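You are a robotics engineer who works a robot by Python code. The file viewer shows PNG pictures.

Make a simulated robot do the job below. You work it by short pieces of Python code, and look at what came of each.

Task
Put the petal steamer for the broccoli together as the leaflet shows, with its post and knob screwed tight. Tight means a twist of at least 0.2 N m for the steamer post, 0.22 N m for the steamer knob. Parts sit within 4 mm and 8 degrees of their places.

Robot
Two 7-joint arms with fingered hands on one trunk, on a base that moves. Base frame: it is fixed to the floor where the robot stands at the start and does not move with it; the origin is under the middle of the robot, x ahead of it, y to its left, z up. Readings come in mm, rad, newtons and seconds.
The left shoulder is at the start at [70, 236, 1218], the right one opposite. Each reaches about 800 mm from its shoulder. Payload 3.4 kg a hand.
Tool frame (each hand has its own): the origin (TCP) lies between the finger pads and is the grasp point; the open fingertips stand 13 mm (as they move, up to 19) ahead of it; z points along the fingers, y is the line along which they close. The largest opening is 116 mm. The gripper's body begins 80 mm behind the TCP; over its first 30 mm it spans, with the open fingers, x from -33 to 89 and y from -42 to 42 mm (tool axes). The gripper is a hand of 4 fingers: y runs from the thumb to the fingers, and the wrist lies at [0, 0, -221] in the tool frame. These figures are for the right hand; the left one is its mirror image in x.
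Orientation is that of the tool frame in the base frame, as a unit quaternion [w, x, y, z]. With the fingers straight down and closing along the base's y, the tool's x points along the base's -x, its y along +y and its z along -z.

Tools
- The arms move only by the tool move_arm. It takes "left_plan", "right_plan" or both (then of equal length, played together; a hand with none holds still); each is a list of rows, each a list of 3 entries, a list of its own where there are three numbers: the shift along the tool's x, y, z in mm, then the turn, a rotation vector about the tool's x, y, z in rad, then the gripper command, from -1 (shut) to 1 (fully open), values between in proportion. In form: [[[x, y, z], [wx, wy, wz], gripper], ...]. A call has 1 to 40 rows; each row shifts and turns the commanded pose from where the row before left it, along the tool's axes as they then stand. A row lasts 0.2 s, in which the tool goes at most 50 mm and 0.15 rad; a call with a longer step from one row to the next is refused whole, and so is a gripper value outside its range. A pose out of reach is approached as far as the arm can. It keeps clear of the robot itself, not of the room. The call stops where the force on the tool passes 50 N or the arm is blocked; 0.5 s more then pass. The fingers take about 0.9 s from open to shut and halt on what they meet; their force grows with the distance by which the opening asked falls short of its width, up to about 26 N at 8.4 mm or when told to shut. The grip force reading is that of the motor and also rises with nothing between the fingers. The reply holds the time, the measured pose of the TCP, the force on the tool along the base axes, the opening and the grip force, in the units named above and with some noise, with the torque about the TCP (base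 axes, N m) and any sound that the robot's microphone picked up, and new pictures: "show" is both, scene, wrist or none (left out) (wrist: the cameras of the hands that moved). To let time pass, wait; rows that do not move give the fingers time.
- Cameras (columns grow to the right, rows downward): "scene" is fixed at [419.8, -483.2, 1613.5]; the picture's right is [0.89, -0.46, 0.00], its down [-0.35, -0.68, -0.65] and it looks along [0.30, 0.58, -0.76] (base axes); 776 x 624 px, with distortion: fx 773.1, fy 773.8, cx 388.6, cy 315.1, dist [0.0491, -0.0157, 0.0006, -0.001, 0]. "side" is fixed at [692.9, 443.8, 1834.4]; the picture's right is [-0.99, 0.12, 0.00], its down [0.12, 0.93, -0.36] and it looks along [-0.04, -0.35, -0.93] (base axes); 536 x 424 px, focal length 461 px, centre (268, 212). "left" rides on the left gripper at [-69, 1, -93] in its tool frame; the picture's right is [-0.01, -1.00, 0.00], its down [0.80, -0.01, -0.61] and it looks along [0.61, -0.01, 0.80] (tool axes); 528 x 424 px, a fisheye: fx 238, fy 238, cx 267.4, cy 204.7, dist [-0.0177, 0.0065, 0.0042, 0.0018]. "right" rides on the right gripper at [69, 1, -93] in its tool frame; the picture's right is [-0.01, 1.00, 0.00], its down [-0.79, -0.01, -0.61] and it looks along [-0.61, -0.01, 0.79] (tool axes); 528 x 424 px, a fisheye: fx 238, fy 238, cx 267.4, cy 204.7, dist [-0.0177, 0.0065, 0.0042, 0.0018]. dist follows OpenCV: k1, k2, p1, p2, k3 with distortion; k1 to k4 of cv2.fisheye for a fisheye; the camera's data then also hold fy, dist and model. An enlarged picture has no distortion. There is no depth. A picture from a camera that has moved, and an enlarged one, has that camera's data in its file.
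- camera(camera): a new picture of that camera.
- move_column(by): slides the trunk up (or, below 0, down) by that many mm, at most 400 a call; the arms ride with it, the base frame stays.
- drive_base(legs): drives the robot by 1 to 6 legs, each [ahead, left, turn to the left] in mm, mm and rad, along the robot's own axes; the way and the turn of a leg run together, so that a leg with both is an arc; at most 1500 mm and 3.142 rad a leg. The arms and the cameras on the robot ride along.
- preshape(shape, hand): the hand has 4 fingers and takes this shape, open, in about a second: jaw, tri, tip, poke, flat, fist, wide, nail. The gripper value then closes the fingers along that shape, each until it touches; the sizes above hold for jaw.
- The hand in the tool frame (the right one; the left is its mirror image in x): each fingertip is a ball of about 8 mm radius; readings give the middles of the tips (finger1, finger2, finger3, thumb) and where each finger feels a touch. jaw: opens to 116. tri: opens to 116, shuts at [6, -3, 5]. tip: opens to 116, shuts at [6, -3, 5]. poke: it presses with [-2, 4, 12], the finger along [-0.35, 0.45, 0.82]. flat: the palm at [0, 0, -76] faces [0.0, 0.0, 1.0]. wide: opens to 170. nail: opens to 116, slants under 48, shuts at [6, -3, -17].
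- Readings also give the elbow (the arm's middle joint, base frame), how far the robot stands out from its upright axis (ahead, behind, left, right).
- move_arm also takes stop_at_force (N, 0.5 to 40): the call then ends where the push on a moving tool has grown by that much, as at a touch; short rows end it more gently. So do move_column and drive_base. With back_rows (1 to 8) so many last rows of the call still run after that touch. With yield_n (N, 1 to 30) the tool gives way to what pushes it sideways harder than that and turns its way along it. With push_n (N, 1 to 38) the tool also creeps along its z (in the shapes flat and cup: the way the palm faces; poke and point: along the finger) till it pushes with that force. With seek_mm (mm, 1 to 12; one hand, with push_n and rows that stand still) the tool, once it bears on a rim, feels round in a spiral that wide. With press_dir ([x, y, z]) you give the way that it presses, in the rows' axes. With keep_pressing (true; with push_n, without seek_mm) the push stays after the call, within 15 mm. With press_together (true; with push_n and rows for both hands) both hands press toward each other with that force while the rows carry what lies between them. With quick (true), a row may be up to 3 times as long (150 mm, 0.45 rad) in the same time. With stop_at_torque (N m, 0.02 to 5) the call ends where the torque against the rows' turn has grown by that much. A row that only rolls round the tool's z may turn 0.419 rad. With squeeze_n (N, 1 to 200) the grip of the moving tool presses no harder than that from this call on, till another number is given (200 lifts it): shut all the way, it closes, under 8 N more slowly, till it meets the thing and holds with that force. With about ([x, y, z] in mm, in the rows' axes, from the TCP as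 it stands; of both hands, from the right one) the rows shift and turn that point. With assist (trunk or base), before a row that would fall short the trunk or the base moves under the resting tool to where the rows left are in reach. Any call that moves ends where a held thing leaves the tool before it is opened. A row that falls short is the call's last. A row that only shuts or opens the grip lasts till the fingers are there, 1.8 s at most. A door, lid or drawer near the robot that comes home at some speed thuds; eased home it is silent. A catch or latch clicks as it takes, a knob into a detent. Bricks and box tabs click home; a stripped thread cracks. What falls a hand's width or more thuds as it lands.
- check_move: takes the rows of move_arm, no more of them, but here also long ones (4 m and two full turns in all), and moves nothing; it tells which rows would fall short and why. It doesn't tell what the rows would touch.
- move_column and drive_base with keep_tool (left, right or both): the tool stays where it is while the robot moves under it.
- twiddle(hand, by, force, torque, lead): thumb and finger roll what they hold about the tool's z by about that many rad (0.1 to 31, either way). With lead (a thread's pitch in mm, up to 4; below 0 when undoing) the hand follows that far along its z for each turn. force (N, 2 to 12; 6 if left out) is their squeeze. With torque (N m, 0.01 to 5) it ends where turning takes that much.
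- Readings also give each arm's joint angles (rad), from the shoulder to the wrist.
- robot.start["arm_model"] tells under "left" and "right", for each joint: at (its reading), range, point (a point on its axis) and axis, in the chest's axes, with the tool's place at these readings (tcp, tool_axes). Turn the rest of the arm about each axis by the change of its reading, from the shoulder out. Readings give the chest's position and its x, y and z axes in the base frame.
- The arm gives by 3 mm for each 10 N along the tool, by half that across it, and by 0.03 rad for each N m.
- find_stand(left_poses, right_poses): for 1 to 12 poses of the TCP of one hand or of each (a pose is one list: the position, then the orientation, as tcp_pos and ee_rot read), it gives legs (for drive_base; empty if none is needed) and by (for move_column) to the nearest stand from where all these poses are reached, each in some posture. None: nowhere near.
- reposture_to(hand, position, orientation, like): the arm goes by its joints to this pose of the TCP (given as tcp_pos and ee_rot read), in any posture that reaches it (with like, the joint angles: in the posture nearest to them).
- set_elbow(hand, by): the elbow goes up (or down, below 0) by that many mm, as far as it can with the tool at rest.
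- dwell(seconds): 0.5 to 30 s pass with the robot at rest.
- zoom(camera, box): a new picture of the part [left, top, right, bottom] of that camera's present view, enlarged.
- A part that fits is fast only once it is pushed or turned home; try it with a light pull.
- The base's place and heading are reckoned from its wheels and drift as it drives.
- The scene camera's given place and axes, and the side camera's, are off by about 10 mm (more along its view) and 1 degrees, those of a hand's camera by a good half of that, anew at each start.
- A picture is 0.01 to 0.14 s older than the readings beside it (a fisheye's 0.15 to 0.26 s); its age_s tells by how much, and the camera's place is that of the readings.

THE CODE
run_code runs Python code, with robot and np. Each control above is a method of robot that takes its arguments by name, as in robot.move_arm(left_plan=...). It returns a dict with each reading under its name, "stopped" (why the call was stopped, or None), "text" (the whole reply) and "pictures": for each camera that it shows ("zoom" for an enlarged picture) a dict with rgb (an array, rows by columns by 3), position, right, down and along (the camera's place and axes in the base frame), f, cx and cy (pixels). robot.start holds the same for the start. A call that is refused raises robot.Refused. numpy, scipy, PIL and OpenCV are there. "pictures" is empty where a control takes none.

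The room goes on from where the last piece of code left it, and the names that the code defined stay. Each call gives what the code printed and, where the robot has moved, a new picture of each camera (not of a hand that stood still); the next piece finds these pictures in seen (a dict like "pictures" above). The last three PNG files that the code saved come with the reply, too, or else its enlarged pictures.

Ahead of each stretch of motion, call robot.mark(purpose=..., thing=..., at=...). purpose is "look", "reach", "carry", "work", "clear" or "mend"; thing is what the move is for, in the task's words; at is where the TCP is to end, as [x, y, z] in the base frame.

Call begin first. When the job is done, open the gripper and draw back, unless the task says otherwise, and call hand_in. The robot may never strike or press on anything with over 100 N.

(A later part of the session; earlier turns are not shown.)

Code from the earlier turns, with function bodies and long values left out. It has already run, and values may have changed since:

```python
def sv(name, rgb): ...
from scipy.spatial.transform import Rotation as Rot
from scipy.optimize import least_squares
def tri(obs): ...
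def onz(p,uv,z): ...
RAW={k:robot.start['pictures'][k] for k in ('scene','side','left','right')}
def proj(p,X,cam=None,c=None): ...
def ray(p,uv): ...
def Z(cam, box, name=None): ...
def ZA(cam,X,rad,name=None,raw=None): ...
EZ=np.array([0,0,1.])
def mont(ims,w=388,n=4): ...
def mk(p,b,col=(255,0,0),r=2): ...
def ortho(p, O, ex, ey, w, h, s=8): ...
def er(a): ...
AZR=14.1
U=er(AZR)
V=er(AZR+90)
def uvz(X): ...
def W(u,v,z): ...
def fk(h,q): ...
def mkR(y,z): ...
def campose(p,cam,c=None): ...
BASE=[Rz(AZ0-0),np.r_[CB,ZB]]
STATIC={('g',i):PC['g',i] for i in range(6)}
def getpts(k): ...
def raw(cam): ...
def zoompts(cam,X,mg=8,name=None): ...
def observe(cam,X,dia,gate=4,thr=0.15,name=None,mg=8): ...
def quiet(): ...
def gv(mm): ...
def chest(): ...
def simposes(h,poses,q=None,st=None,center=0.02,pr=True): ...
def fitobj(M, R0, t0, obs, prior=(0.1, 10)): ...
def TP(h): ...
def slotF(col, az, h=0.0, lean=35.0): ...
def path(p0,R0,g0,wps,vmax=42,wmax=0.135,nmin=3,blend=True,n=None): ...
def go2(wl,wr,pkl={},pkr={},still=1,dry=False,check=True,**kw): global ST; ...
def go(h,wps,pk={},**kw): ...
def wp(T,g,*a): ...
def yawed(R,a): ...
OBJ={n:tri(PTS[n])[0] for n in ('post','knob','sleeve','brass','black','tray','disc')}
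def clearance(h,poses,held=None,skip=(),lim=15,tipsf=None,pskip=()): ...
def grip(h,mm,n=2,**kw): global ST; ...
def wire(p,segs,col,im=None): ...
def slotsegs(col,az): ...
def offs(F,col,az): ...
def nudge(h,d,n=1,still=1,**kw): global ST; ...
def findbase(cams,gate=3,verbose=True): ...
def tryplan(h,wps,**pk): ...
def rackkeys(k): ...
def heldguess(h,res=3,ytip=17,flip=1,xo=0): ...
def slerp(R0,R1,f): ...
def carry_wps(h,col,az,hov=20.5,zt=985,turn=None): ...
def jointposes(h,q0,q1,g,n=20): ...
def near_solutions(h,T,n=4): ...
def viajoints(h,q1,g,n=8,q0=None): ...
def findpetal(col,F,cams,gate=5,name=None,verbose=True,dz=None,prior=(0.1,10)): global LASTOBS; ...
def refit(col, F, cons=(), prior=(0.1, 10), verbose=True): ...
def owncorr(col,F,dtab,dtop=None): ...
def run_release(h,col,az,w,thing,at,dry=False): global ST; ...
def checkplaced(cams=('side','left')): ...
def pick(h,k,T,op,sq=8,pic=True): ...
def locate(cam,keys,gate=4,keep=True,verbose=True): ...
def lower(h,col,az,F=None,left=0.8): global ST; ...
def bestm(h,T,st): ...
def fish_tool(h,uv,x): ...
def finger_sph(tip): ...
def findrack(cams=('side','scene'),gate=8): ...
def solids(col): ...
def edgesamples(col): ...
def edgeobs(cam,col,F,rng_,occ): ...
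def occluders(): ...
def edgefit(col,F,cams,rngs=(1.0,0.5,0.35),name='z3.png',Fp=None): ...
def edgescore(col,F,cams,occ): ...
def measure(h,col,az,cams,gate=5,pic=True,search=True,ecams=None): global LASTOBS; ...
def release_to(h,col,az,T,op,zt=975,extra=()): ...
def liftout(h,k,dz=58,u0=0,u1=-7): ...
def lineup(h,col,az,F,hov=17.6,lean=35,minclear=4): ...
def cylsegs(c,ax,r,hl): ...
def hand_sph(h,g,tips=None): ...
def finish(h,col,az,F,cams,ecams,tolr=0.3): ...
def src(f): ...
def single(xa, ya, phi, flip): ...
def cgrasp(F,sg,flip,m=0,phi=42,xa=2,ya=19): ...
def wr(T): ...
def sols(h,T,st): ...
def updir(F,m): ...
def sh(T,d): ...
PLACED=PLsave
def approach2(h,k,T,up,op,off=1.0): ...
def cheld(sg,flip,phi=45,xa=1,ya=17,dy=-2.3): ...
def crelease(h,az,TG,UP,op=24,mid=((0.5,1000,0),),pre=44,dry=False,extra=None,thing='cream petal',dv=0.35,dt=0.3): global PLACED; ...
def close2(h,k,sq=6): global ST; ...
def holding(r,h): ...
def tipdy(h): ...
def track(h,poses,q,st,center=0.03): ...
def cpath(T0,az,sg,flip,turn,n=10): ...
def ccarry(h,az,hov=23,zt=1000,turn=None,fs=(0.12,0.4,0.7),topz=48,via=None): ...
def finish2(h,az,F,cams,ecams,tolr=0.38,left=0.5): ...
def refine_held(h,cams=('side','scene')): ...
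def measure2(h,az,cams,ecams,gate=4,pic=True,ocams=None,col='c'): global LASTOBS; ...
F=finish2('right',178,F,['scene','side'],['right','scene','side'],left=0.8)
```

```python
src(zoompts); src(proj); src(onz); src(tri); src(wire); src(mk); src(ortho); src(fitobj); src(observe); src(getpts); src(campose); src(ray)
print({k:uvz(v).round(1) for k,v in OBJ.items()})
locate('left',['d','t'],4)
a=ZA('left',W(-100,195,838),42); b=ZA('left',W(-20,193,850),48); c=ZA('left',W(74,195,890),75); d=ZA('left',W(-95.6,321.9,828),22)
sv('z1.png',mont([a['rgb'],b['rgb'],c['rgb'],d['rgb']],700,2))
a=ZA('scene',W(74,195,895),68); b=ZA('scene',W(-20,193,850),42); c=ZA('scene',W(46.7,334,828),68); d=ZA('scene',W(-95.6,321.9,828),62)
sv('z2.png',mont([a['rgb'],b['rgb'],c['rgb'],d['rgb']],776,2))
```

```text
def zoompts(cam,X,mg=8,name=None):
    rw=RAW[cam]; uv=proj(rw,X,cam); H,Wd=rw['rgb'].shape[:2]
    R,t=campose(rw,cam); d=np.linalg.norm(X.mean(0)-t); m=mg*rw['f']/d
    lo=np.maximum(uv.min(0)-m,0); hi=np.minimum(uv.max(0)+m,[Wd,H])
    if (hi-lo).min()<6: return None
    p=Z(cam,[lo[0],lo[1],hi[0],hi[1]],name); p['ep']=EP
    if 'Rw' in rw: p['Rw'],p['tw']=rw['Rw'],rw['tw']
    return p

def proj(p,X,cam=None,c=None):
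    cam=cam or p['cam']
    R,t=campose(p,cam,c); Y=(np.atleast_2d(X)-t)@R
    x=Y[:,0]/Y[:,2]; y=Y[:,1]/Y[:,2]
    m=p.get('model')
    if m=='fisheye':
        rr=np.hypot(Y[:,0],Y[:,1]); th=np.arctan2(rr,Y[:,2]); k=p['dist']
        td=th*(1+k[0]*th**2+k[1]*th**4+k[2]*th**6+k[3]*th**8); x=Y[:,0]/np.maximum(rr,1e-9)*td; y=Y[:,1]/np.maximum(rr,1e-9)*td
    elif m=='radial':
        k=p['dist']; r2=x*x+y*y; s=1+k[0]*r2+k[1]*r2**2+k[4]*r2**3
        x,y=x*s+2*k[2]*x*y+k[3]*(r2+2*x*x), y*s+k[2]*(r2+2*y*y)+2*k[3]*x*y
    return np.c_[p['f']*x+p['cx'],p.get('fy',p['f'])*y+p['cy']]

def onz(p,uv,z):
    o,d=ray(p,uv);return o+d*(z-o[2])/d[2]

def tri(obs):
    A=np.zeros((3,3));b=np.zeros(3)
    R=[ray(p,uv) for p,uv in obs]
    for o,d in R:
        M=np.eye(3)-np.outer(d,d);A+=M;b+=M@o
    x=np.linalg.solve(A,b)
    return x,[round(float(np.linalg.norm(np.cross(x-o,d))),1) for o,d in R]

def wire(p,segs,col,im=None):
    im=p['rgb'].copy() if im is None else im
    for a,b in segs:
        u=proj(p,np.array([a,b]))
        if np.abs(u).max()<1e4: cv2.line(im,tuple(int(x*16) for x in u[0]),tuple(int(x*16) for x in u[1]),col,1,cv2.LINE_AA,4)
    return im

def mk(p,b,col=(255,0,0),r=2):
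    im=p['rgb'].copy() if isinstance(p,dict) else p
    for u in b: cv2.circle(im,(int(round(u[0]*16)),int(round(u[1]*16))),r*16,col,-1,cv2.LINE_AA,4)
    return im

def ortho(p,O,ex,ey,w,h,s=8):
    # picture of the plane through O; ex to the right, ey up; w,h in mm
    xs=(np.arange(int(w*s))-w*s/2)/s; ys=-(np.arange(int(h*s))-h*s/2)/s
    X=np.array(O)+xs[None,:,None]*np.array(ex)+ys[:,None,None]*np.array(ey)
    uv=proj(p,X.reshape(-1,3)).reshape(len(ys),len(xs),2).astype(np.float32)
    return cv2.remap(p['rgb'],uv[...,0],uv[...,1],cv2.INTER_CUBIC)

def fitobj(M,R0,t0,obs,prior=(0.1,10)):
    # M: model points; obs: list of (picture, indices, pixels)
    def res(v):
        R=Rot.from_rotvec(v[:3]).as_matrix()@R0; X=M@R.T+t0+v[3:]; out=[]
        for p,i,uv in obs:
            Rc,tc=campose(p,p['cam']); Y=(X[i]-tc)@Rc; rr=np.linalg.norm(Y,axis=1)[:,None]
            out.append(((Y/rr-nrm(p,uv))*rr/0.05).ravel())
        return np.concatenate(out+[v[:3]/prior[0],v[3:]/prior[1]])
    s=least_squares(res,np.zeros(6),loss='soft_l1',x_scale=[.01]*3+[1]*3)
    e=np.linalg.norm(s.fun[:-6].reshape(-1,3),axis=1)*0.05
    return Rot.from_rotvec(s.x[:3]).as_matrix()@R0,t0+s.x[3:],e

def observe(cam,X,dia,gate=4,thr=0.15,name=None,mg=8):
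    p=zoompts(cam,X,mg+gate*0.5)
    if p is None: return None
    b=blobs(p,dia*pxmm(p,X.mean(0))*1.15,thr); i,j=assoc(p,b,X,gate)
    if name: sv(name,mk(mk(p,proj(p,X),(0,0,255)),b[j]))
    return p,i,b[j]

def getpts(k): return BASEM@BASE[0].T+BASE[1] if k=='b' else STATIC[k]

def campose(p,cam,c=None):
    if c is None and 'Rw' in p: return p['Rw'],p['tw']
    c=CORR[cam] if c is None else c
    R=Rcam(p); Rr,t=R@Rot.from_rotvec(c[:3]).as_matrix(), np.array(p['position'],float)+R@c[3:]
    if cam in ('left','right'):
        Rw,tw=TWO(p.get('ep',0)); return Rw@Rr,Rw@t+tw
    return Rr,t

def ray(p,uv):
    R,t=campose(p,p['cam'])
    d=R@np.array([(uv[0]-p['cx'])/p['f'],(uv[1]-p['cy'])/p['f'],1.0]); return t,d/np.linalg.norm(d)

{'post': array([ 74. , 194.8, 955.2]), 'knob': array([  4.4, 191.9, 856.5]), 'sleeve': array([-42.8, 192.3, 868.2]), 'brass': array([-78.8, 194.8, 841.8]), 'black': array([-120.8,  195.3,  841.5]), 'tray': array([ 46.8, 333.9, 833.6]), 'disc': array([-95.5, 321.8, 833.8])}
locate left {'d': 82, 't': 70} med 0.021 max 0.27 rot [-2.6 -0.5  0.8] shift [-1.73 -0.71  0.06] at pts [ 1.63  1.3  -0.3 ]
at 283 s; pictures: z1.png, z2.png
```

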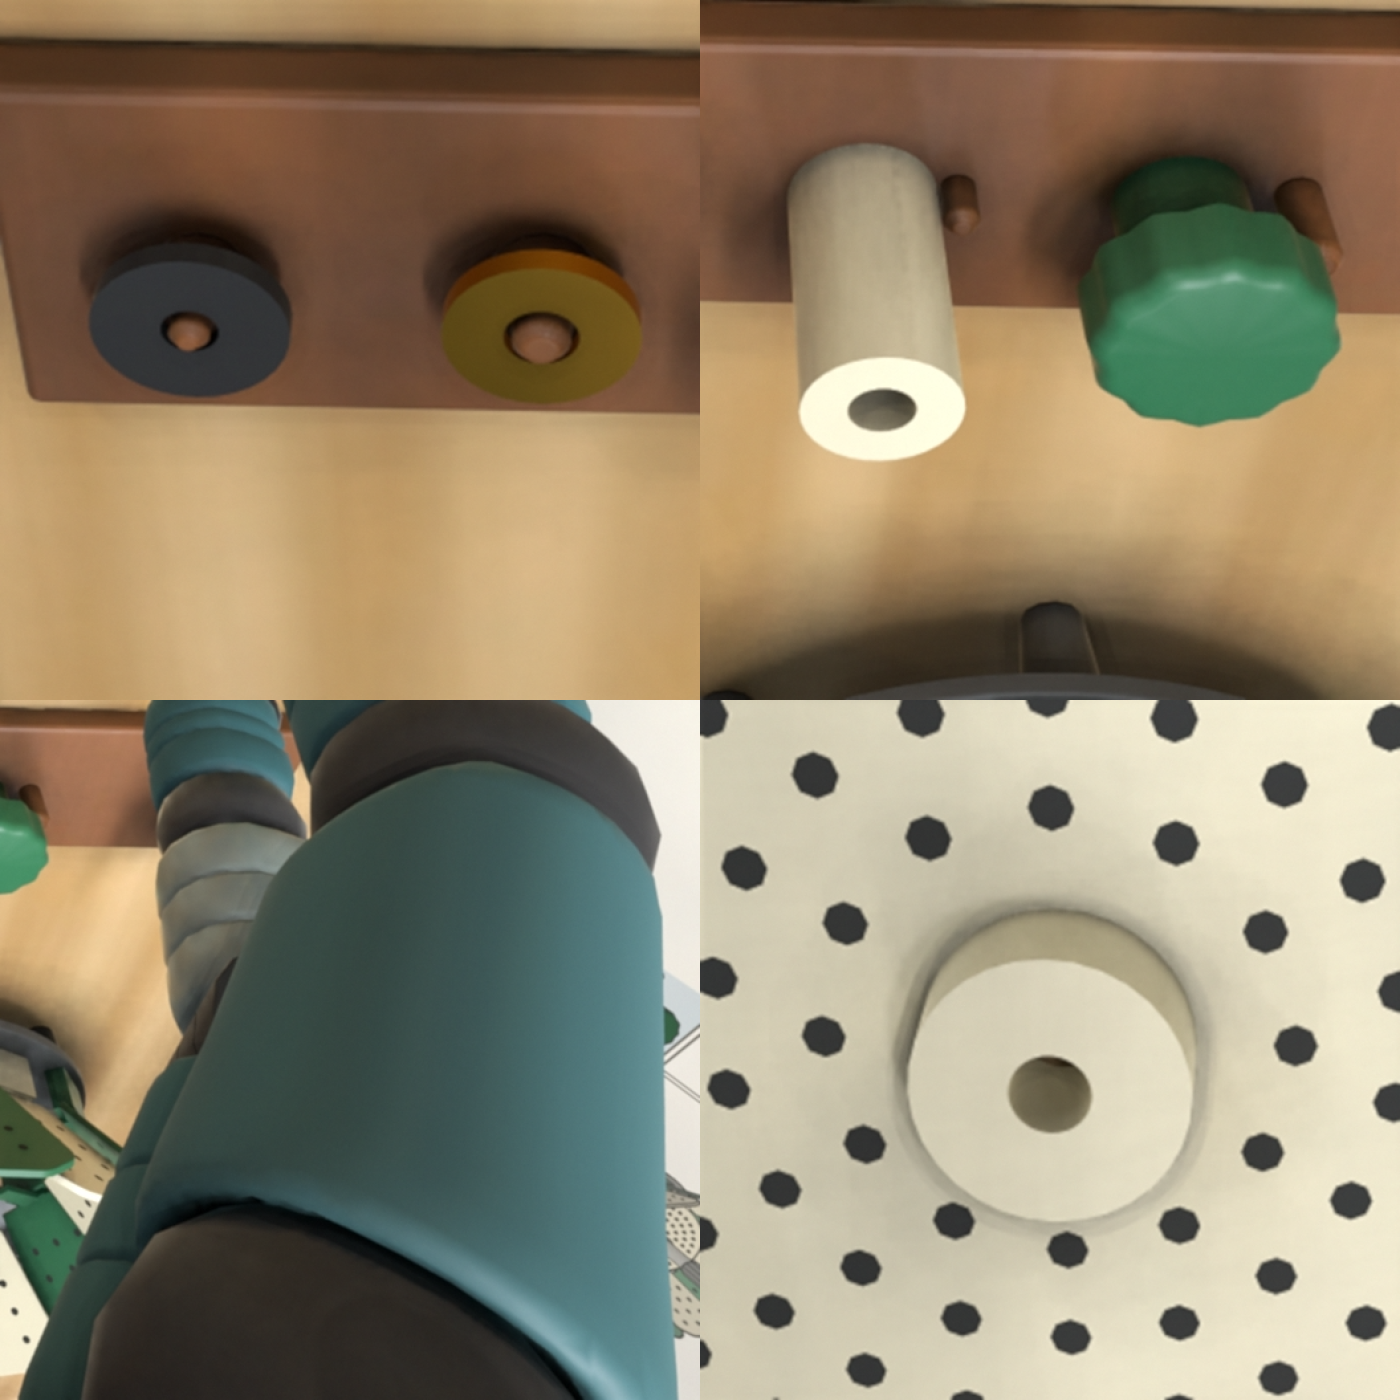

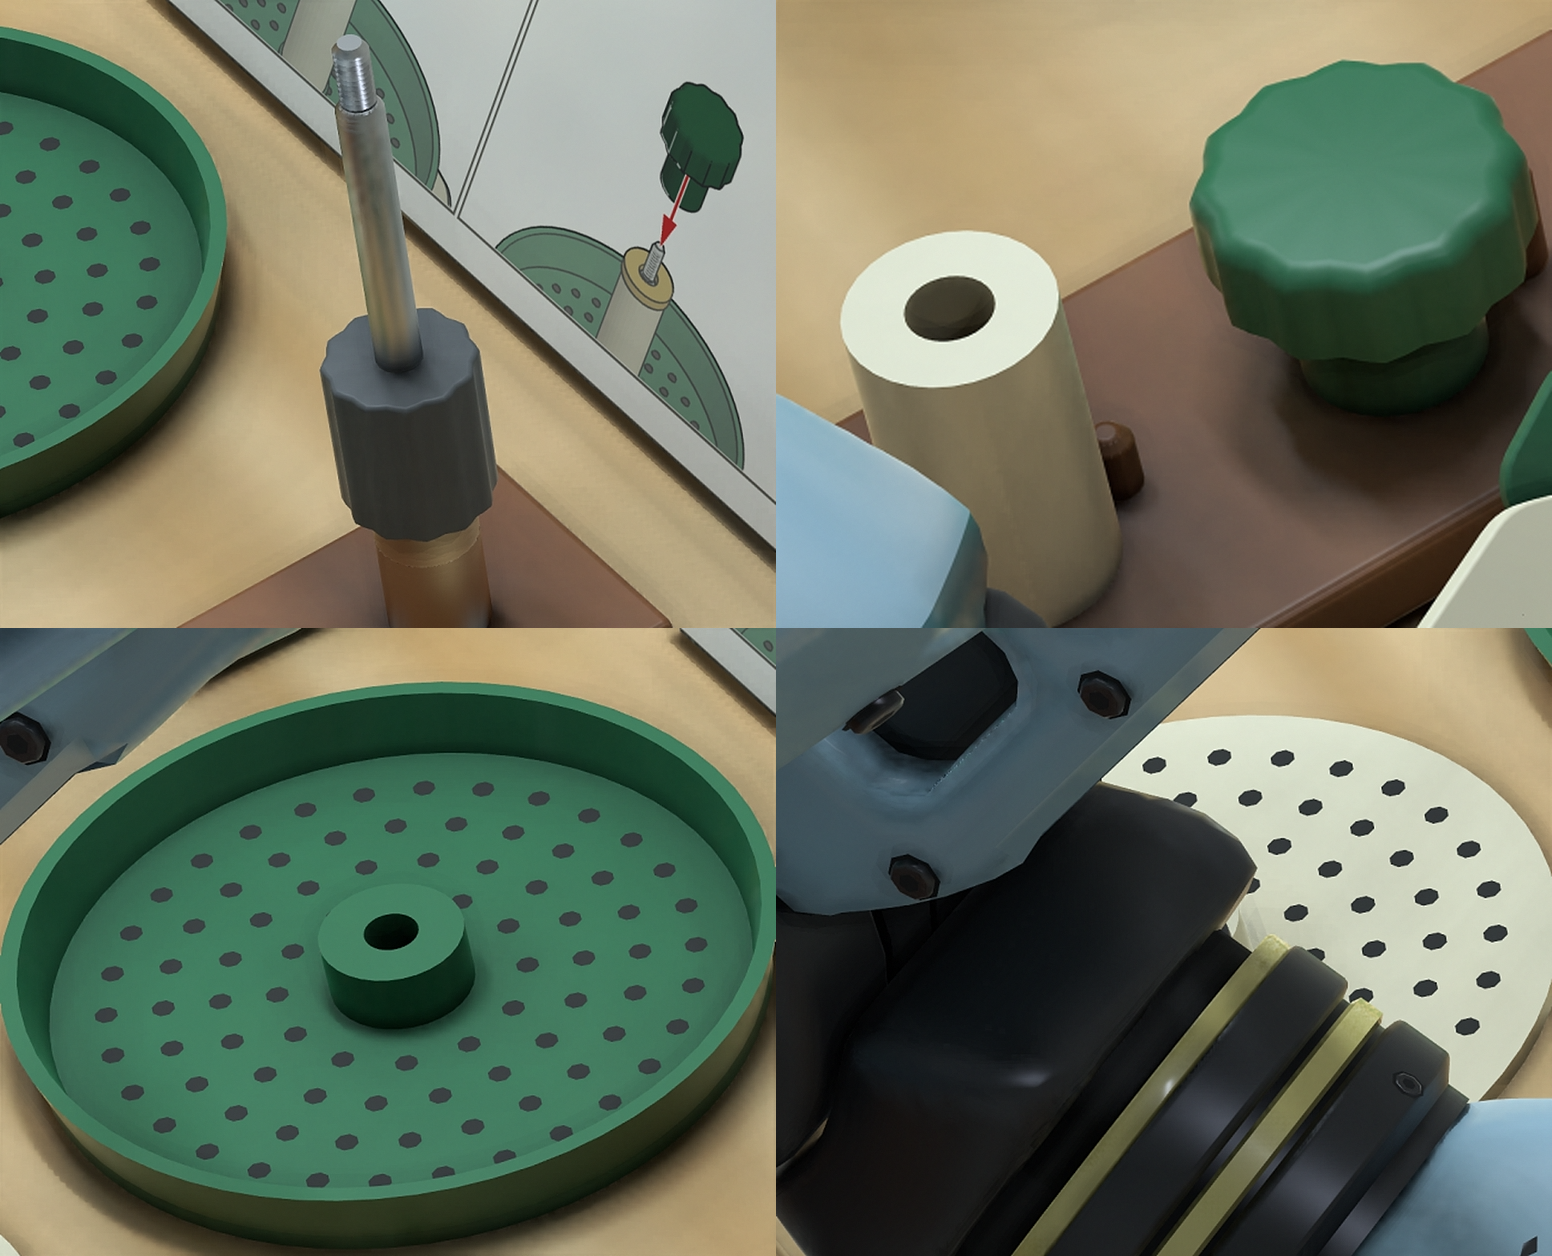

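```python
def segd(a,b,c,d):
    s=np.linspace(0,1,40)[:,None]; A=a+(b-a)*s; B=c+(d-c)*s
    return np.linalg.norm(A[:,None]-B[None],axis=2).min()
def armpts(h,q):
    Rc,tc=chest(); x,R,P,A=fk(h,q); return [Rc@p+tc for p in (P[1],P[3],P[5],x)]
def blocked(h,q,cam,zs=(865,930,1020)):
    P=armpts(h,q); o=campose(RAW[cam],cam)[1]
    return [round(min(segd(P[i],P[i+1],o+(W(0,0,z)-o)*0.2,W(0,0,z)) for i in range(3))) for z in zs]
def lookpose(h,azc,dist,zc,tilt):
    # the hand's camera at azimuth azc, looking across the fingers at the steamer's axis
    e=er(azc+AZR); t=np.radians(tilt); z=-EZ*np.cos(t)-e*np.sin(t); x=(e*np.cos(t)-EZ*np.sin(t))*(1 if h=='right' else -1); R=np.c_[x,np.cross(z,x),z]
    c=W(0,0,zc)+e*dist; return R,c-R@np.array([69 if h=='right' else -69,1,-93.])
T0=TP('right'); S=slotF('c',178,0); d=S[0][:,1]*0.7-T0[0][:,2]*0.3; a=sh(T0,d/np.linalg.norm(d)*32)
for azc,dist,zc,tilt in [(-90,290,1020,25),(-90,320,1010,30),(-100,300,1010,30),(-80,330,1000,35),(-70,330,1000,35),(-90,300,990,40)]:
    TE=lookpose('right',azc,dist,zc,tilt)
    w=[wp(a,gv(18),3),((a[1]*0.6+TE[1]*0.4)*[1,1,0]+EZ*995,slerp(T0[0],TE[0],0.4),0.3),wp(TE,1.0)]
    ok,t,PS=tryplan('right',w); q=simposes('right',PS,pr=False)
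    print(azc,dist,zc,tilt,ok,len(PS),'tcp',uvz(TE[1]).round(0),'wrist',wr(TE),q.round(2),'scene',blocked('right',q,'scene'),'elbow',uvz(armpts('right',q)[1]).round(0))
quiet()
```

```text
-90 290 1020 25 False 15 tcp [   1. -188.  965.] wrist [   1. -282. 1165.] [ 0.89  1.51 -1.14  1.78  1.91 -1.25 -2.97] scene [60, 79, 110] elbow [-290. -328. 1241.]
-90 320 1010 30 False 15 tcp [   1. -214.  964.] wrist [   1. -324. 1155.] [ 2.29  1.6  -2.54  1.8   1.95 -1.23 -2.97] scene [66, 86, 117] elbow [-309. -330. 1245.]
-100 300 1010 30 False 15 tcp [ -33. -191.  964.] wrist [ -52. -300. 1155.] [ 2.28  1.8  -2.49  1.89  1.87 -1.25 -2.91] scene [83, 104, 136] elbow [-351. -327. 1210.]
-80 330 1000 35 False 16 tcp [  39. -217.  963.] wrist [  61. -341. 1144.] [ 0.04  1.1   0.07  1.44  1.7  -1.75 -2.97] scene [125, 147, 181] elbow [-297. -302. 1138.]
-70 330 1000 35 False 17 tcp [  76. -207.  963.] wrist [ 120. -326. 1144.] [ 0.69  1.23 -0.73  1.41  1.89 -1.62 -2.97] scene [80, 100, 132] elbow [-244. -308. 1187.]
-90 300 990 40 False 16 tcp [   1. -187.  963.] wrist [   1. -329. 1132.] [ 2.28  1.65 -2.54  1.84  2.04 -1.2  -2.97] scene [70, 90, 122] elbow [-320. -331. 1236.]
at 283 s; pictures: scene, side
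```

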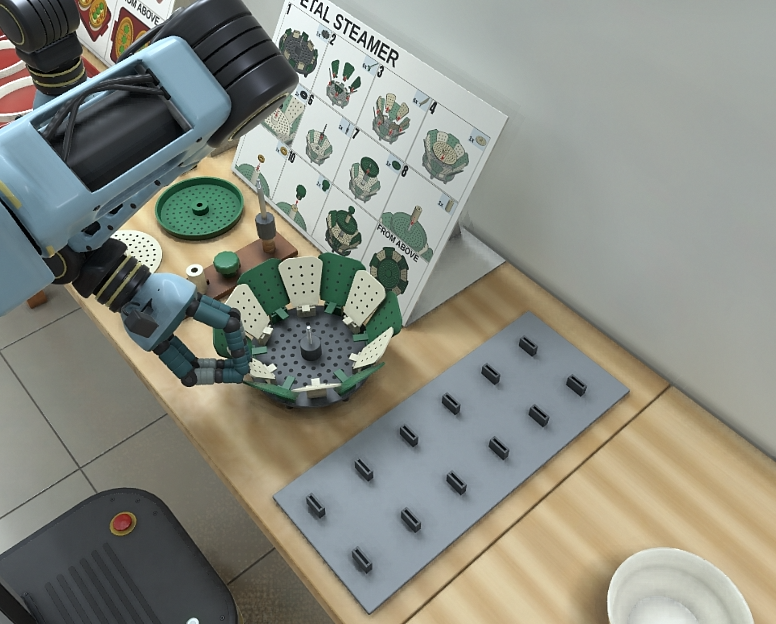

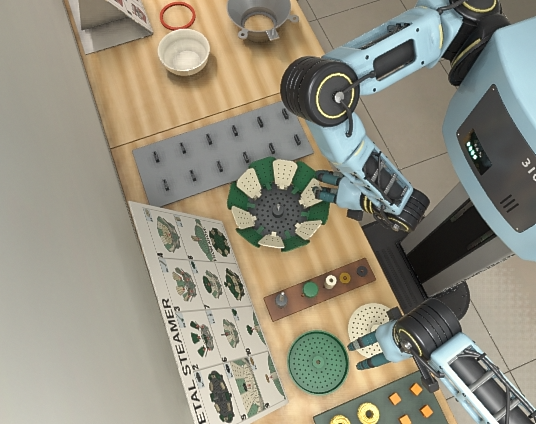

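```python
def lookpose2(h,azc,dist,zc,dn):
    e=er(azc+AZR); t=np.radians(dn); z=-e*np.cos(t)-EZ*np.sin(t); x=(EZ*np.cos(t)-e*np.sin(t))*(1 if h=='right' else -1); R=np.c_[x,np.cross(z,x),z]
    c=W(0,0,zc)+e*dist; return R,c-R@np.array([69 if h=='right' else -69,1,-93.])
for azc,dist,zc,dn in [(-90,260,1060,20),(-80,260,1060,20),(-70,260,1060,20),(-60,260,1060,20),(-70,250,1080,30),(-80,250,1080,30)]:
    TE=lookpose2('right',azc,dist,zc,dn); turn=(azc+90)-178; Rs=yawed(TE[0],-turn)
    w=[wp(a,gv(18),3)]+[((a[1]*(1-f)+TE[1]*f)*[1,1,0]+EZ*(975+15*np.sin(np.pi*f)),yawed(slerp(T0[0],Rs,f),turn*f),gv(18+98*f)) for f in (0.2,0.4,0.6,0.8)]+[wp(TE,1.0)]
    ok,t,PS=tryplan('right',w); q=simposes('right',PS,pr=False)
    print(azc,dist,zc,dn,ok,len(PS),'tcp',uvz(TE[1]).round(0),'wrist',wr(TE),q.round(2),'scene',blocked('right',q,'scene'),'elbow',uvz(armpts('right',q)[1]).round(0))
quiet()
```

```text
-90 260 1060 20 True 30 tcp [  -1. -196.  963.] wrist [  -1. -404. 1039.] [ 0.93  1.28 -1.5   1.06  2.83 -1.59 -0.61] scene [106, 121, 147] elbow [-244. -310. 1197.]
-80 260 1060 20 True 28 tcp [  33. -193.  963.] wrist [  69. -398. 1039.] [ 1.12  0.94 -1.71  0.57  2.82 -1.88 -0.7 ] scene [46, 67, 100] elbow [-167. -261. 1174.]
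-70 260 1060 20 False 27 tcp [  66. -185.  963.] wrist [ 137. -380. 1039.] [ 1.21  0.76 -1.86  0.38  2.83 -1.98 -0.77] scene [12, 32, 69] elbow [-131. -225. 1173.]
-60 260 1060 20 False 26 tcp [  97. -170.  963.] wrist [ 201. -350. 1039.] [ 1.29  0.67 -1.99  0.36  2.83 -1.98 -0.82] scene [17, 11, 47] elbow [-113. -206. 1182.]
-70 250 1080 30 False 26 tcp [  69. -192.  974.] wrist [ 134. -372. 1084.] [ 1.29  0.71 -2.02  0.29  2.83 -1.98 -0.81] scene [14, 14, 51] elbow [-118. -214. 1184.]
-80 250 1080 30 True 28 tcp [  34. -201.  974.] wrist [  68. -390. 1084.] [ 1.37  1.09 -1.95  0.87  2.78 -1.68 -0.64] scene [47, 66, 96] elbow [-187. -287. 1217.]
at 283 s; pictures: scene, side
```

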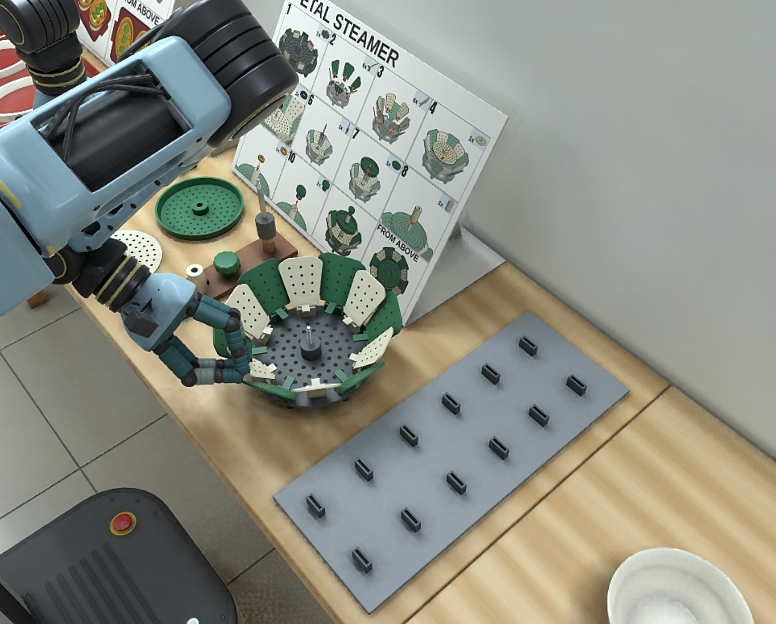

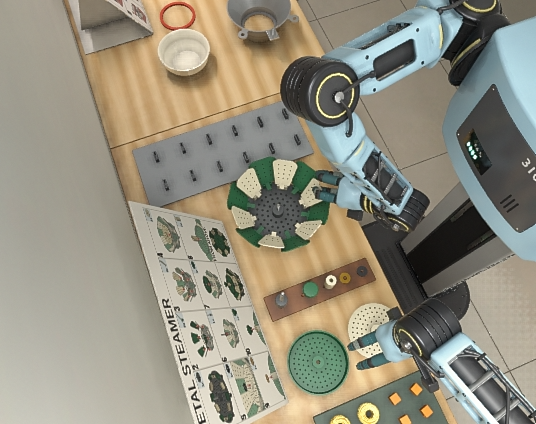

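```python
robot.mark(purpose="reach", thing="perforated disc", at=[float(x) for x in W(-95.5,303,836)])
r=robot.preshape(shape='tip',hand='left'); ST=r
print(r['text'][:900])
azc=-95; TE=lookpose2('right',azc,255,1070,27); turn=(azc+90)-178; Rs=yawed(TE[0],-turn)
wR=[wp(a,gv(18),3)]+[((a[1]*(1-f)+TE[1]*f)*[1,1,0]+EZ*(975+15*np.sin(np.pi*f)),yawed(slerp(T0[0],Rs,f),turn*f),gv(18+98*f)) for f in (0.2,0.4,0.6,0.8)]+[wp(TE,1.0)]
PS=path(T0[1],T0[0],gv(18),wR); q=simposes('right',PS,pr=False); print(len(PS),q.round(2),blocked('right',q,'scene'))
PLACED['c',178]=slotF('c',178,0,36.8); clearance('right',PS,lim=25)
RL=TP('left')[0]; print(RL.round(3), RL[:,0]@U, RL[:,0]@V)
quiet()
```

```text
t: 284.2
left_tcp_pos: [453.9, 397.7, 951.4]
left_ee_rot: [0.001, 0.786, -0.618, 0.0]
left_contact_force: [0.2, 0.1, -0.3]
left_ft_torque: [0.02, 0.0, 0.03]
left_opening: 114.0
left_grasp_force: 0.0
left_shape: tip
left_fingertips: [[-18.8, 66.2, 5.1], [18.9, 66.8, 4.4], [19.2, -66.0, 4.1], [-18.9, -66.3, 4.3]]
left_joint angles: [1.562, 1.025, -1.887, 2.363, 1.333, -1.349, -1.772]
left_elbow: [301.0, 651.2, 1249.0]
right_tcp_pos: [513.3, 43.3, 915.9]
right_ee_rot: [-0.01, -0.618, 0.642, -0.454]
right_contact_force: [-0.8, 0.0, 1.5]
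right_ft_torque: [0.02, -0.03, 0.06]
right_opening: 1.0
right_grasp_force: 13.7
right_shape: jaw
right_fingertips: [[19.3, 5.6, 2.7], [-19.6, 5.4, 4.7], [-19.5, -7.0, 3.5], [18.4, -5.0, 2.7]]
right_touch: [-, [-19.5, 0.5, 3.5], [-19.3, -0.3, 3.9], -]
right_joint angles: [1.7, -0.094, -2.433, 2.154, 1.36, -1.703, -0.572]
right_elbow: [556.7, 47.8, 1271.2]
trun
30 [ 1.27  1.47 -1.88  1.32  2.83 -1.38 -0.57] [114, 133, 156]
right clearances {('hand', ('placed', 'g', 148)): (10.2, 1), ('hand', ('placed', 'g', -152)): (14.4, 1), ('hand', ('placed', 'c', 178)): (3.1, 1)}
[[ 0.251 -0.968  0.   ]
 [-0.968 -0.251 -0.004]
 [ 0.004  0.001 -1.   ]] 0.007144184221540195 -0.9999665381997062
at 284 s; pictures: scene, side
```

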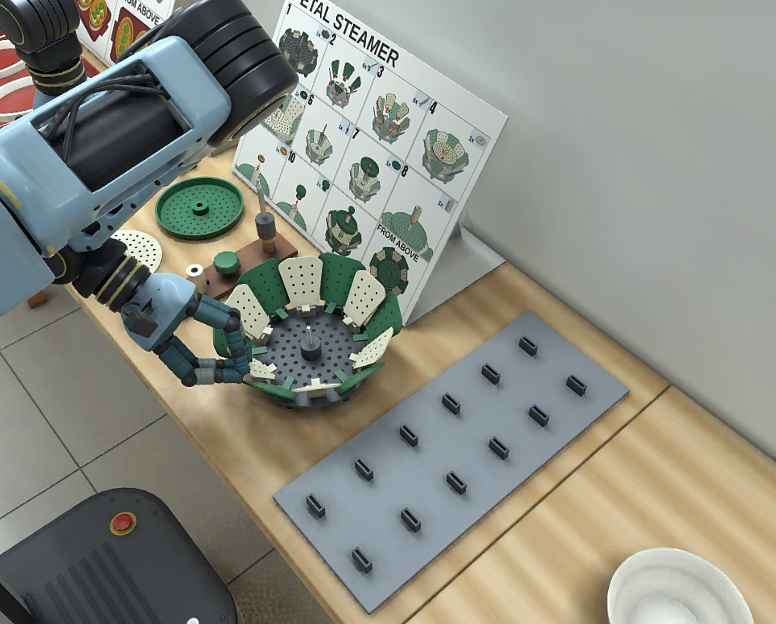

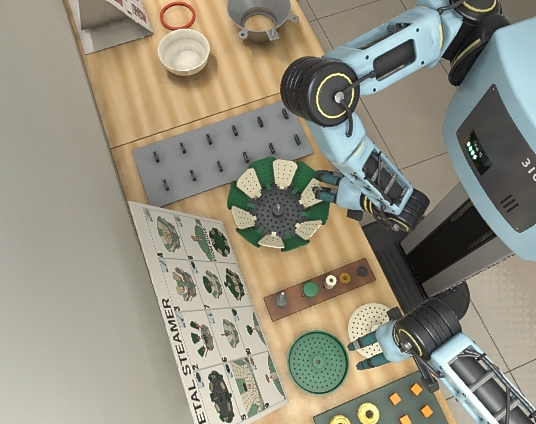

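```python
RL=mkR(-U,-EZ); print(RL[:,0]@V)
TLh=(RL,OBJ['disc']+RL[:,0]*19+EZ*42)
robot.mark(purpose="clear", thing="cream petal", at=[float(x) for x in TE[1]])
r=grip('right',18,n=2)
robot.mark(purpose="reach", thing="perforated disc", at=[float(x) for x in TLh[1]-EZ*42])
r=go2([wp(TLh,gv(38))],wR,still=3)
print(r['left_fingertips'],r['left_opening'])
checkplaced(('side','scene'))
quiet()
```

```text
-1.0
t 285.4 stop None pos [513.6, 43.1, 915.5] F [-0.2, -0.1, -0.2] T [-0.01, -0.01, 0.0] open 17.0 grip 0.1 q [1.7, -0.094, -2.433, 2.152, 1.36, -1.703, -0.572]
[[18.7, 17.1, 4.2], [-19.6, 17.4, 5.1], [-19.3, -18.1, 4.7], [18.4, -17.7, 5.0]] None
t 293.1 stop None pos [446.1, 346.7, 876.4] F [-0.6, -0.3, -0.1] T [-0.03, 0.01, 0.04] open 38.5 grip 0.1 q [1.375, 0.789, -1.962, 2.25, 1.114, -1.262, -1.585]
t 293.1 stop None pos [639.0, -127.7, 965.8] F [0.2, 0.3, 0.6] T [-0.01, -0.01, -0.02] open 115.4 grip 0.1 q [1.382, 1.484, -1.993, 1.353, 2.834, -1.374, -0.569]
[[-19.0, 27.5, 4.3], [18.3, 27.1, 4.1], [19.0, -27.1, 5.1], [-19.1, -27.0, 3.6]] 38.5
base moved [ 0.01  0.   -0.  ] [('side', 45), ('scene', 42)] med 0.036 now [  1.13  -1.15 841.71]
g 148 [('side', 10), ('scene', 8)] tab end: radial -0.21 tang 0.29 height -0.37 | lean 1.87 roll -0.04 yaw -0.14
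g -152 [('side', 12)] tab end: radial -0.58 tang -0.54 height 0.61 | lean 1.72 roll 0.02 yaw -0.07
g -92 [('side', 12)] tab end: radial -0.72 tang 0.43 height 0.68 | lean 1.72 roll 0.01 yaw 0.00
g 88 [('side', 12), ('scene', 12)] tab end: radial -0.18 tang -0.38 height -0.34 | lean 1.91 roll -0.00 yaw 0.02
g 28 [('side', 12), ('scene', 12)] tab end: radial -0.22 tang -0.16 height -0.35 | lean 1.85 roll -0.12 yaw -0.13
g -32 [('side', 10), ('scene', 9)] tab end: radial -0.39 tang 0.16 height -0.26 | lean 1.89 roll -0.13 yaw -0.16
c -2 [('side', 12), ('scene', 12)] tab end: radial -0.36 tang 0.31 height -0.31 | lean 1.88 roll -0.06 yaw -0.01
c -62 [('side', 12), ('scene', 12)] tab end: radial -0.37 tang -0.23 height -0.30 | lean 1.82 roll 0.05 yaw -0.02
c 118 [('side', 12), ('scene', 12)] tab end: radial -0.28 tang -0.33 height -0.34 | lean 1.91 roll 0.00 yaw -0.01
c 58 [('side', 12), ('scene', 12)] tab end: radial -0.30 tang 0.17 height -0.32 | lean 1.93 roll -0.04 yaw -0.03
c -122 [('side', 12)] tab end: radial -0.40 tang 0.19 height -0.15 | lean 1.82 roll -0.16 yaw -0.05
c 178 [('side', 12), ('scene', 12)] tab end: radial -0.34 tang 0.24 height -0.33 | lean 1.88 roll -0.01 yaw -0.01
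at 293 s; pictures: scene, right, left, side
```

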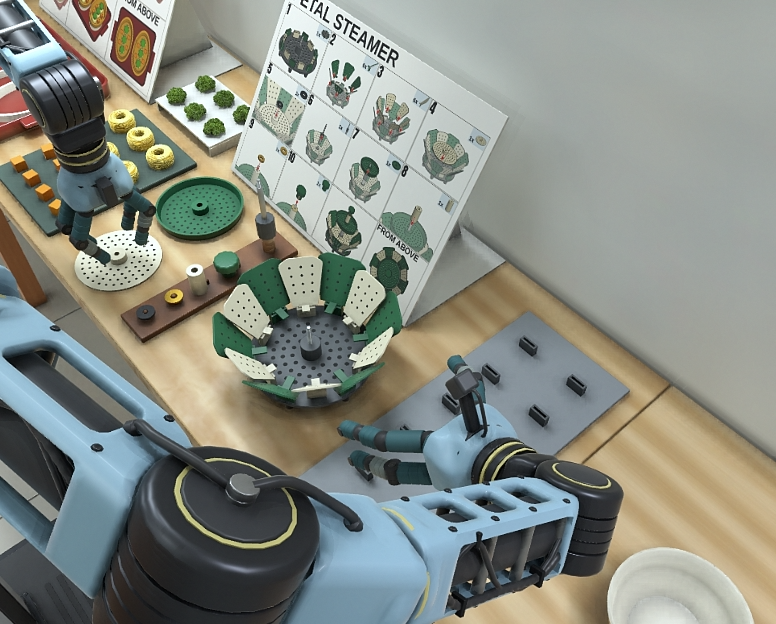

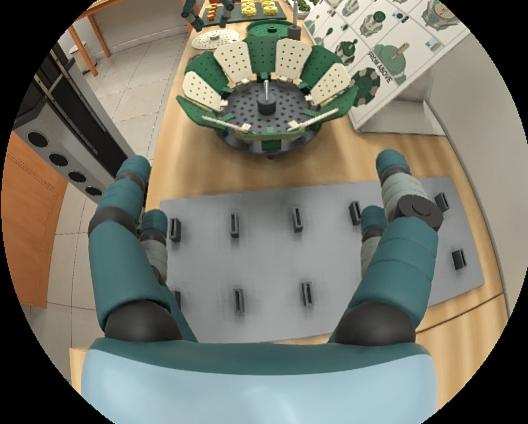

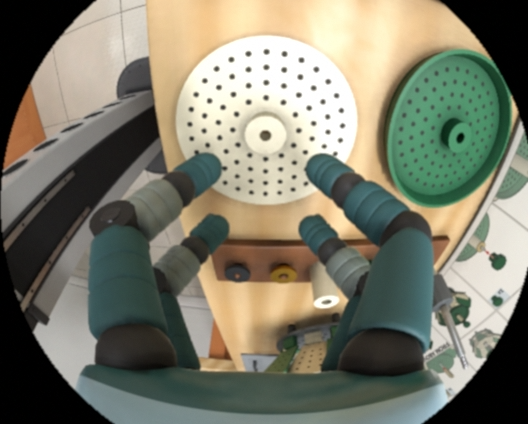

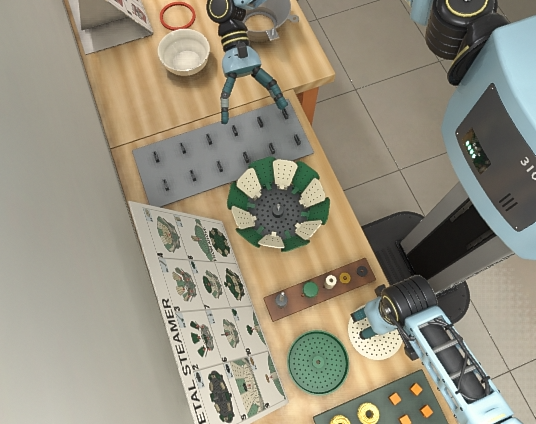

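```python
from scipy.ndimage import map_coordinates, gaussian_filter
def circpts(T,r,h,n=72,a0=0):
    a=np.linspace(0,2*np.pi,n,endpoint=False)+a0; L=np.c_[r*np.cos(a),r*np.sin(a),np.full(n,h)]; return L,a
def edgesearch(p,X,Tn,rng,minq=6):
    # X: points, Tn: tangents; gives the strongest edge across each within rng mm
    if 'lab' not in p: p['lab']=gaussian_filter(p['rgb'].astype(float),(1.0,1.0,0))
    im=p['lab']; H,Wd=im.shape[:2]; u=proj(p,X); t=proj(p,X+Tn*0.05)-u; t/=np.linalg.norm(t,axis=1)[:,None]+1e-12; n=np.c_[-t[:,1],t[:,0]]
    k=p['f']/np.linalg.norm(X-campose(p,p['cam'])[1],axis=1); m=int(max(3,rng*k.mean()))+2; s=np.arange(-m,m+0.1,0.5)
    G=0
    for dt in (-1.5,0,1.5):
        Q=u[:,None]+n[:,None]*s[None,:,None]+t[:,None]*dt
        G=G+np.stack([map_coordinates(im[...,c],[Q[...,1],Q[...,0]],order=1,mode='nearest') for c in range(3)],-1)/3
    g=np.linalg.norm(G[:,2:]-G[:,:-2],axis=2); sc=s[1:-1]; gw=g*(1-0.35*(sc/m)**2); j=gw.argmax(1); jj=np.clip(j,1,len(sc)-2); I=np.arange(len(X))
    a,b,c=g[I,jj-1],g[I,jj],g[I,jj+1]; d=np.clip(0.5*(a-c)/np.minimum(a-2*b+c,-1e-6),-1,1); off=sc[jj]+0.5*d
    ok=(j==jj)&(b>minq*0.5)&(u[:,0]>m)&(u[:,0]<Wd-m)&(u[:,1]>m)&(u[:,1]<H-m)
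    return u+n*off[:,None],n,k,ok
def visible(p,X,occ):
    if occ is None or not len(occ): return np.ones(len(X),bool)
    o=campose(p,p['cam'])[1]; D=X-o; L=np.linalg.norm(D,axis=1); D=D/L[:,None]; C=occ[:,:3]-o; t=D@C.T; d2=(C**2).sum(1)[None]-t**2
    return ~((d2<occ[None,:,3]**2)&(t>25)&(t<L[:,None]+2)).any(1)
def fitrev(pics,T,circ,free=(),rngs=(1.5,0.8,0.5),tilt=0.03,occ=None,name=None,cyl=(),tprior=5,pr=True,w=500,minq=6):
    # circ: [r,h,part] with part in full/near/far; cyl: [r,h0,h1] outlines; free: (index,0|1) sizes to fit; ('c',i) a cylinder's radius
    circ=[list(c) for c in circ]; cyl=[list(c) for c in cyl]; R0,t0=T; Tp=T
    for rg in rngs:
        OB=[]; R0,t0=T
        for p in pics:
            o=(campose(p,p['cam'])[1]-t0)@R0
            for i,(r,h,part) in enumerate(circ):
                L,a=circpts(T,r,h,int(np.clip(r*8,36,120))); c=(np.cos(a)*o[0]+np.sin(a)*o[1])/np.hypot(o[0],o[1])
                m={'full':c>-2,'near':c>0.12,'far':c<-0.12}[part]; X=L@R0.T+t0; m&=visible(p,X,occ)
                if m.sum()<3: continue
                u,n,k,ok=edgesearch(p,X[m],np.c_[-np.sin(a),np.cos(a),0*a][m]@R0.T,rg,minq); OB.append((p,'r',i,a[m][ok],None,u[ok],n[ok],k[ok]))
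            for i,(r,h0,h1) in enumerate(cyl):
                hs=np.linspace(h0,h1,int(np.clip(abs(h1-h0)*1.5,6,30))); a0=np.arctan2(o[1],o[0]); da=np.arccos(r/np.hypot(o[0],o[1]))
                a=np.r_[np.full(len(hs),a0+da),np.full(len(hs),a0-da)]; hh=np.r_[hs,hs]; X=np.c_[r*np.cos(a),r*np.sin(a),hh]@R0.T+t0; m=visible(p,X,occ)
                if m.sum()<3: continue
                u,n,k,ok=edgesearch(p,X[m],np.tile(R0[:,2],(m.sum(),1)),rg,minq); OB.append((p,'c',i,a[m][ok],hh[m][ok],u[ok],n[ok],k[ok]))
        OB=[o for o in OB if len(o[3])]
        def unpack(v):
            C=[list(c) for c in circ]; Y=[list(c) for c in cyl]
            for (i,j),x in zip(free,v[5:]):
                if i=='c': Y[j][0]+=x
                else: C[i][j]+=x
            return R0@Rot.from_rotvec([v[0],v[1],0]).as_matrix(),t0+v[2:5],C,Y
        def res(v):
            R,t,C,Y=unpack(v); out=[]
            for p,kd,i,a,hh,u,n,k in OB:
                r=C[i][0] if kd=='r' else Y[i][0]; h=np.full(len(a),C[i][1]) if kd=='r' else hh
                out.append(((proj(p,np.c_[r*np.cos(a),r*np.sin(a),h]@R.T+t)-u)*n).sum(1)/k/0.1)
            return np.concatenate(out+[(R[:,2]-Tp[0][:,2])/tilt,(t-Tp[1])/tprior,np.array(v[5:])/3])
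        s=least_squares(res,np.zeros(5+len(free)),loss='cauchy',f_scale=1.5,x_scale=[.01]*2+[1]*(3+len(free))); R,t,circ,cyl=unpack(s.x); T=(R,t)
    N=sum(len(o[3]) for o in OB); e=np.abs(s.fun[:N])*0.1; cnt={}
    for o in OB: cnt[o[0]['cam']]=cnt.get(o[0]['cam'],0)+len(o[3])
    if pr: print('fit',cnt,'med %.2f, %d over 0.3;'%(np.median(e),(e>0.3).sum()),'at',uvz(t).round(2),'tilt (u,v) deg',np.degrees([R[:,2]@U,R[:,2]@V]).round(2),*([[[round(x,2) for x in c[:2]] for c in circ],[round(c[0],2) for c in cyl]] if free else []))
    if name: sv(name,mont([drawrev(p,T,circ,cyl) for p in pics],w,len(pics)))
    return T,circ,cyl
def drawrev(p,T,circ,cyl=(),im=None,col=(255,0,0)):
    R,t=T; segs=[]; o=(campose(p,p['cam'])[1]-t)@R
    for r,h,part in circ:
        L,a=circpts(T,r,h,96); X=L@R.T+t; c=(np.cos(a)*o[0]+np.sin(a)*o[1]); m={'full':c>-1e9,'near':c>0,'far':c<0}[part]
        segs+=[(X[i-1],X[i]) for i in range(len(X)) if m[i] and i%2]
    for r,h0,h1 in cyl:
        a0=np.arctan2(o[1],o[0]); da=np.arccos(r/np.hypot(o[0],o[1]))
        for a in (a0+da,a0-da): segs.append(tuple(R@[r*np.cos(a),r*np.sin(a),h]+t for h in (h0,h1)))
    return wire(p,segs,col,(255*(p['rgb']/255.)**0.75).astype(np.uint8) if im is None else im)
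def zp(cam,X,rad):
    X=np.atleast_2d(X); return zoompts(cam,np.vstack([X,X+[0,0,0.1]]),rad)
I3=np.eye(3)
raw('scene'); raw('side'); locate('left',['d','t'],4); locate('right',['b'],4)
Dm=STATIC['d']; print(len(Dm),uvz(Dm.mean(0)),Dm[:,2].std())
pics=[zp(c,OBJ['disc'],20) for c in ('left','scene','side')]
T,C,_=fitrev(pics,(I3,OBJ['disc']),[[12,0,'full'],[3.5,0,'full'],[12,-11,'near']],free=[(0,0),(1,0),(2,0),(2,1)],occ=occluders(),name='z1.png',tilt=0.002)
DT=T; DC=C
STUD=BASE[1]+EZ*50.3
pics=[zp(c,[STUD,STUD-EZ*45],18) for c in ('right','scene','side')]
T,C,Y=fitrev(pics,(I3,STUD),[[1.9,0,'full'],[13,-31,'full']],cyl=[[2.9,-3,-12]],free=[(0,0),(1,0),(1,1),('c',0)],name='z2.png',tilt=0.002)
print(T[1]-BASE[1])
```

```text
locate left {'d': 75, 't': 68} med 0.034 max 0.19 rot [-1.1  1.4  1.9] shift [ 0.31 -2.5   0.15] at pts [-0.66  2.62 -0.34]
locate right {'b': 39} med 0.019 max 0.92 rot [ 0.3  1.  -0.8] shift [-0.03 -1.52 -0.18] at pts [-0.18  1.43  0.12]
82 [-95.844 321.471 822.638] 0.018684244501911296
fit {'left': 176, 'scene': 136, 'side': 18} med 0.02, 19 over 0.3; at [-95.69 321.89 833.47] tilt (u,v) deg [-0.05  0.  ] [[np.float64(12.17), 0], [np.float64(3.56), 0], [np.float64(12.08), np.float64(-11.18)]] []
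fit {'right': 157, 'scene': 155, 'side': 155} med 0.06, 90 over 0.3; at [  1.12  -1.03 892.21] tilt (u,v) deg [-0.03  0.06] [[np.float64(1.97), 0], [np.float64(12.34), np.float64(-30.12)]] [np.float64(2.92)]
[-0.039  0.12  50.497]
at 293 s; pictures: z1.png, z2.png
```

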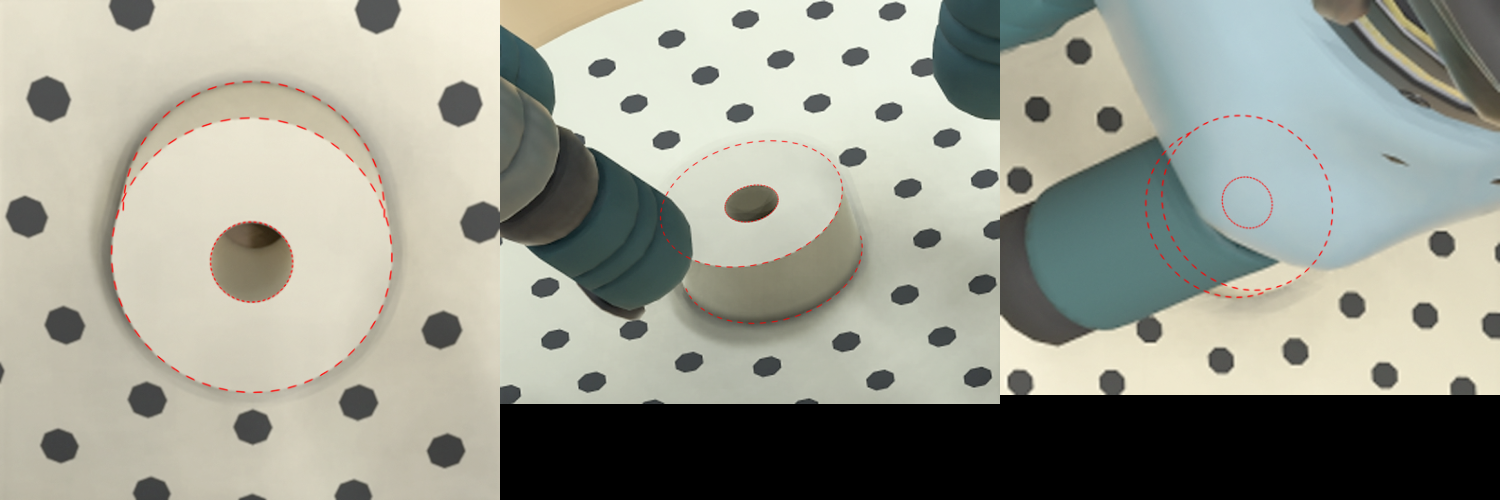

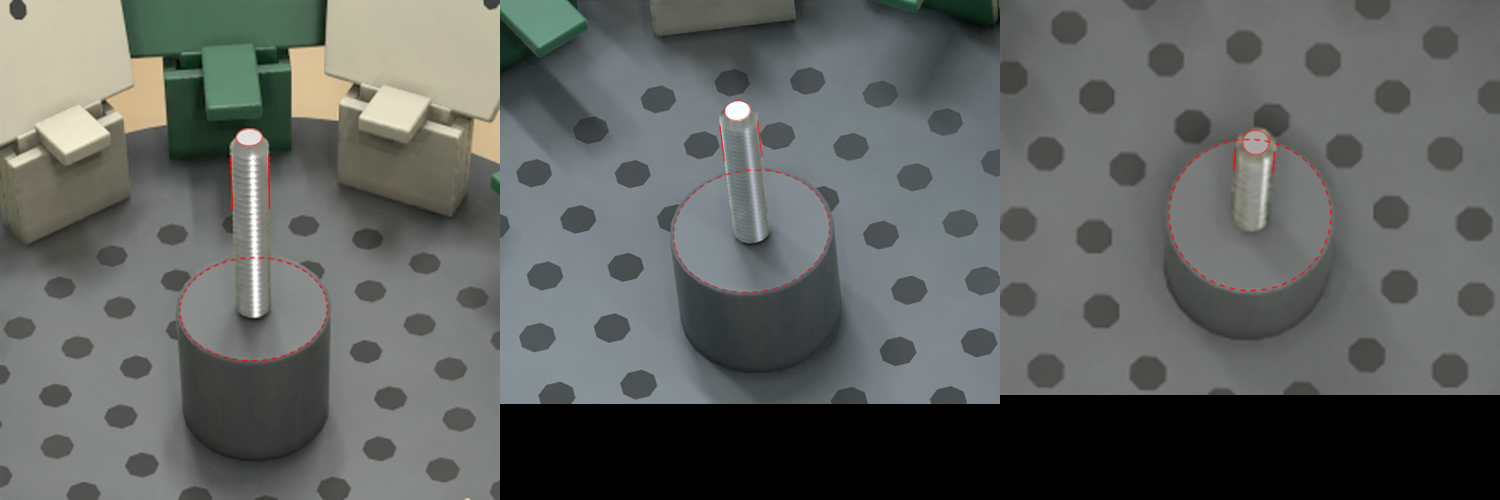

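```python
def tipsW(h):
    R,p=TP(h); return np.array(ST[h+'_fingertips'])@R.T+p
def pinchpose(h,C,R,pair,zt=4.3):
    return R,np.array(C,float)-R@np.array([pair,0,zt])
TGd=pinchpose('left',DT[1]-EZ*2.3,RL,-19)
print(uvz(TGd[1]),uvz(TP('left')[1]))
r=go('left',[wp(sh(TGd,EZ*14),gv(38)),wp(TGd,gv(38),2)],pk=dict(vmax=18),still=4)
locate('left',['d','t'],4)
print([uvz(x).round(1).tolist() for x in tipsW('left')], r.get('left_touch'), r.get('left_mean force'))
raw('scene')
a=zp('left',DT[1],40); b=zp('scene',DT[1],50)
sv('z1.png',mont([mk(drawrev(p,DT,DC),proj(p,tipsW('left')),(0,0,255),3) for p in (a,b)],750,2))
```

```text
[-95.687 302.886 835.474] [-95.961 302.658 876.694]
t 295.5 stop None pos [446.9, 346.4, 837.7] F [-0.5, 0.9, 5.4] T [0.03, -0.06, 0.03] open 37.5 grip 0.1 q [1.314, 0.74, -2.026, 2.155, 1.03, -1.182, -1.578]
locate left {'d': 63, 't': 62} med 0.043 max 0.79 rot [-2.3 -0.9 -1.4] shift [-1.56 -1.49 -0.75] at pts [1.65 1.71 0.76]
[[-122.8, 322.7, 831.3], [-122.3, 283.9, 830.7], [-68.3, 284.6, 830.5], [-69.1, 322.9, 831.0]] [None, [19.6, 29.9, 13.9], [19.5, -28.7, 13.5], [-17.8, -29.5, 13.7]] [-0.58, 0.86, 3.83]
at 295 s; pictures: scene, left, side, z1.png
```

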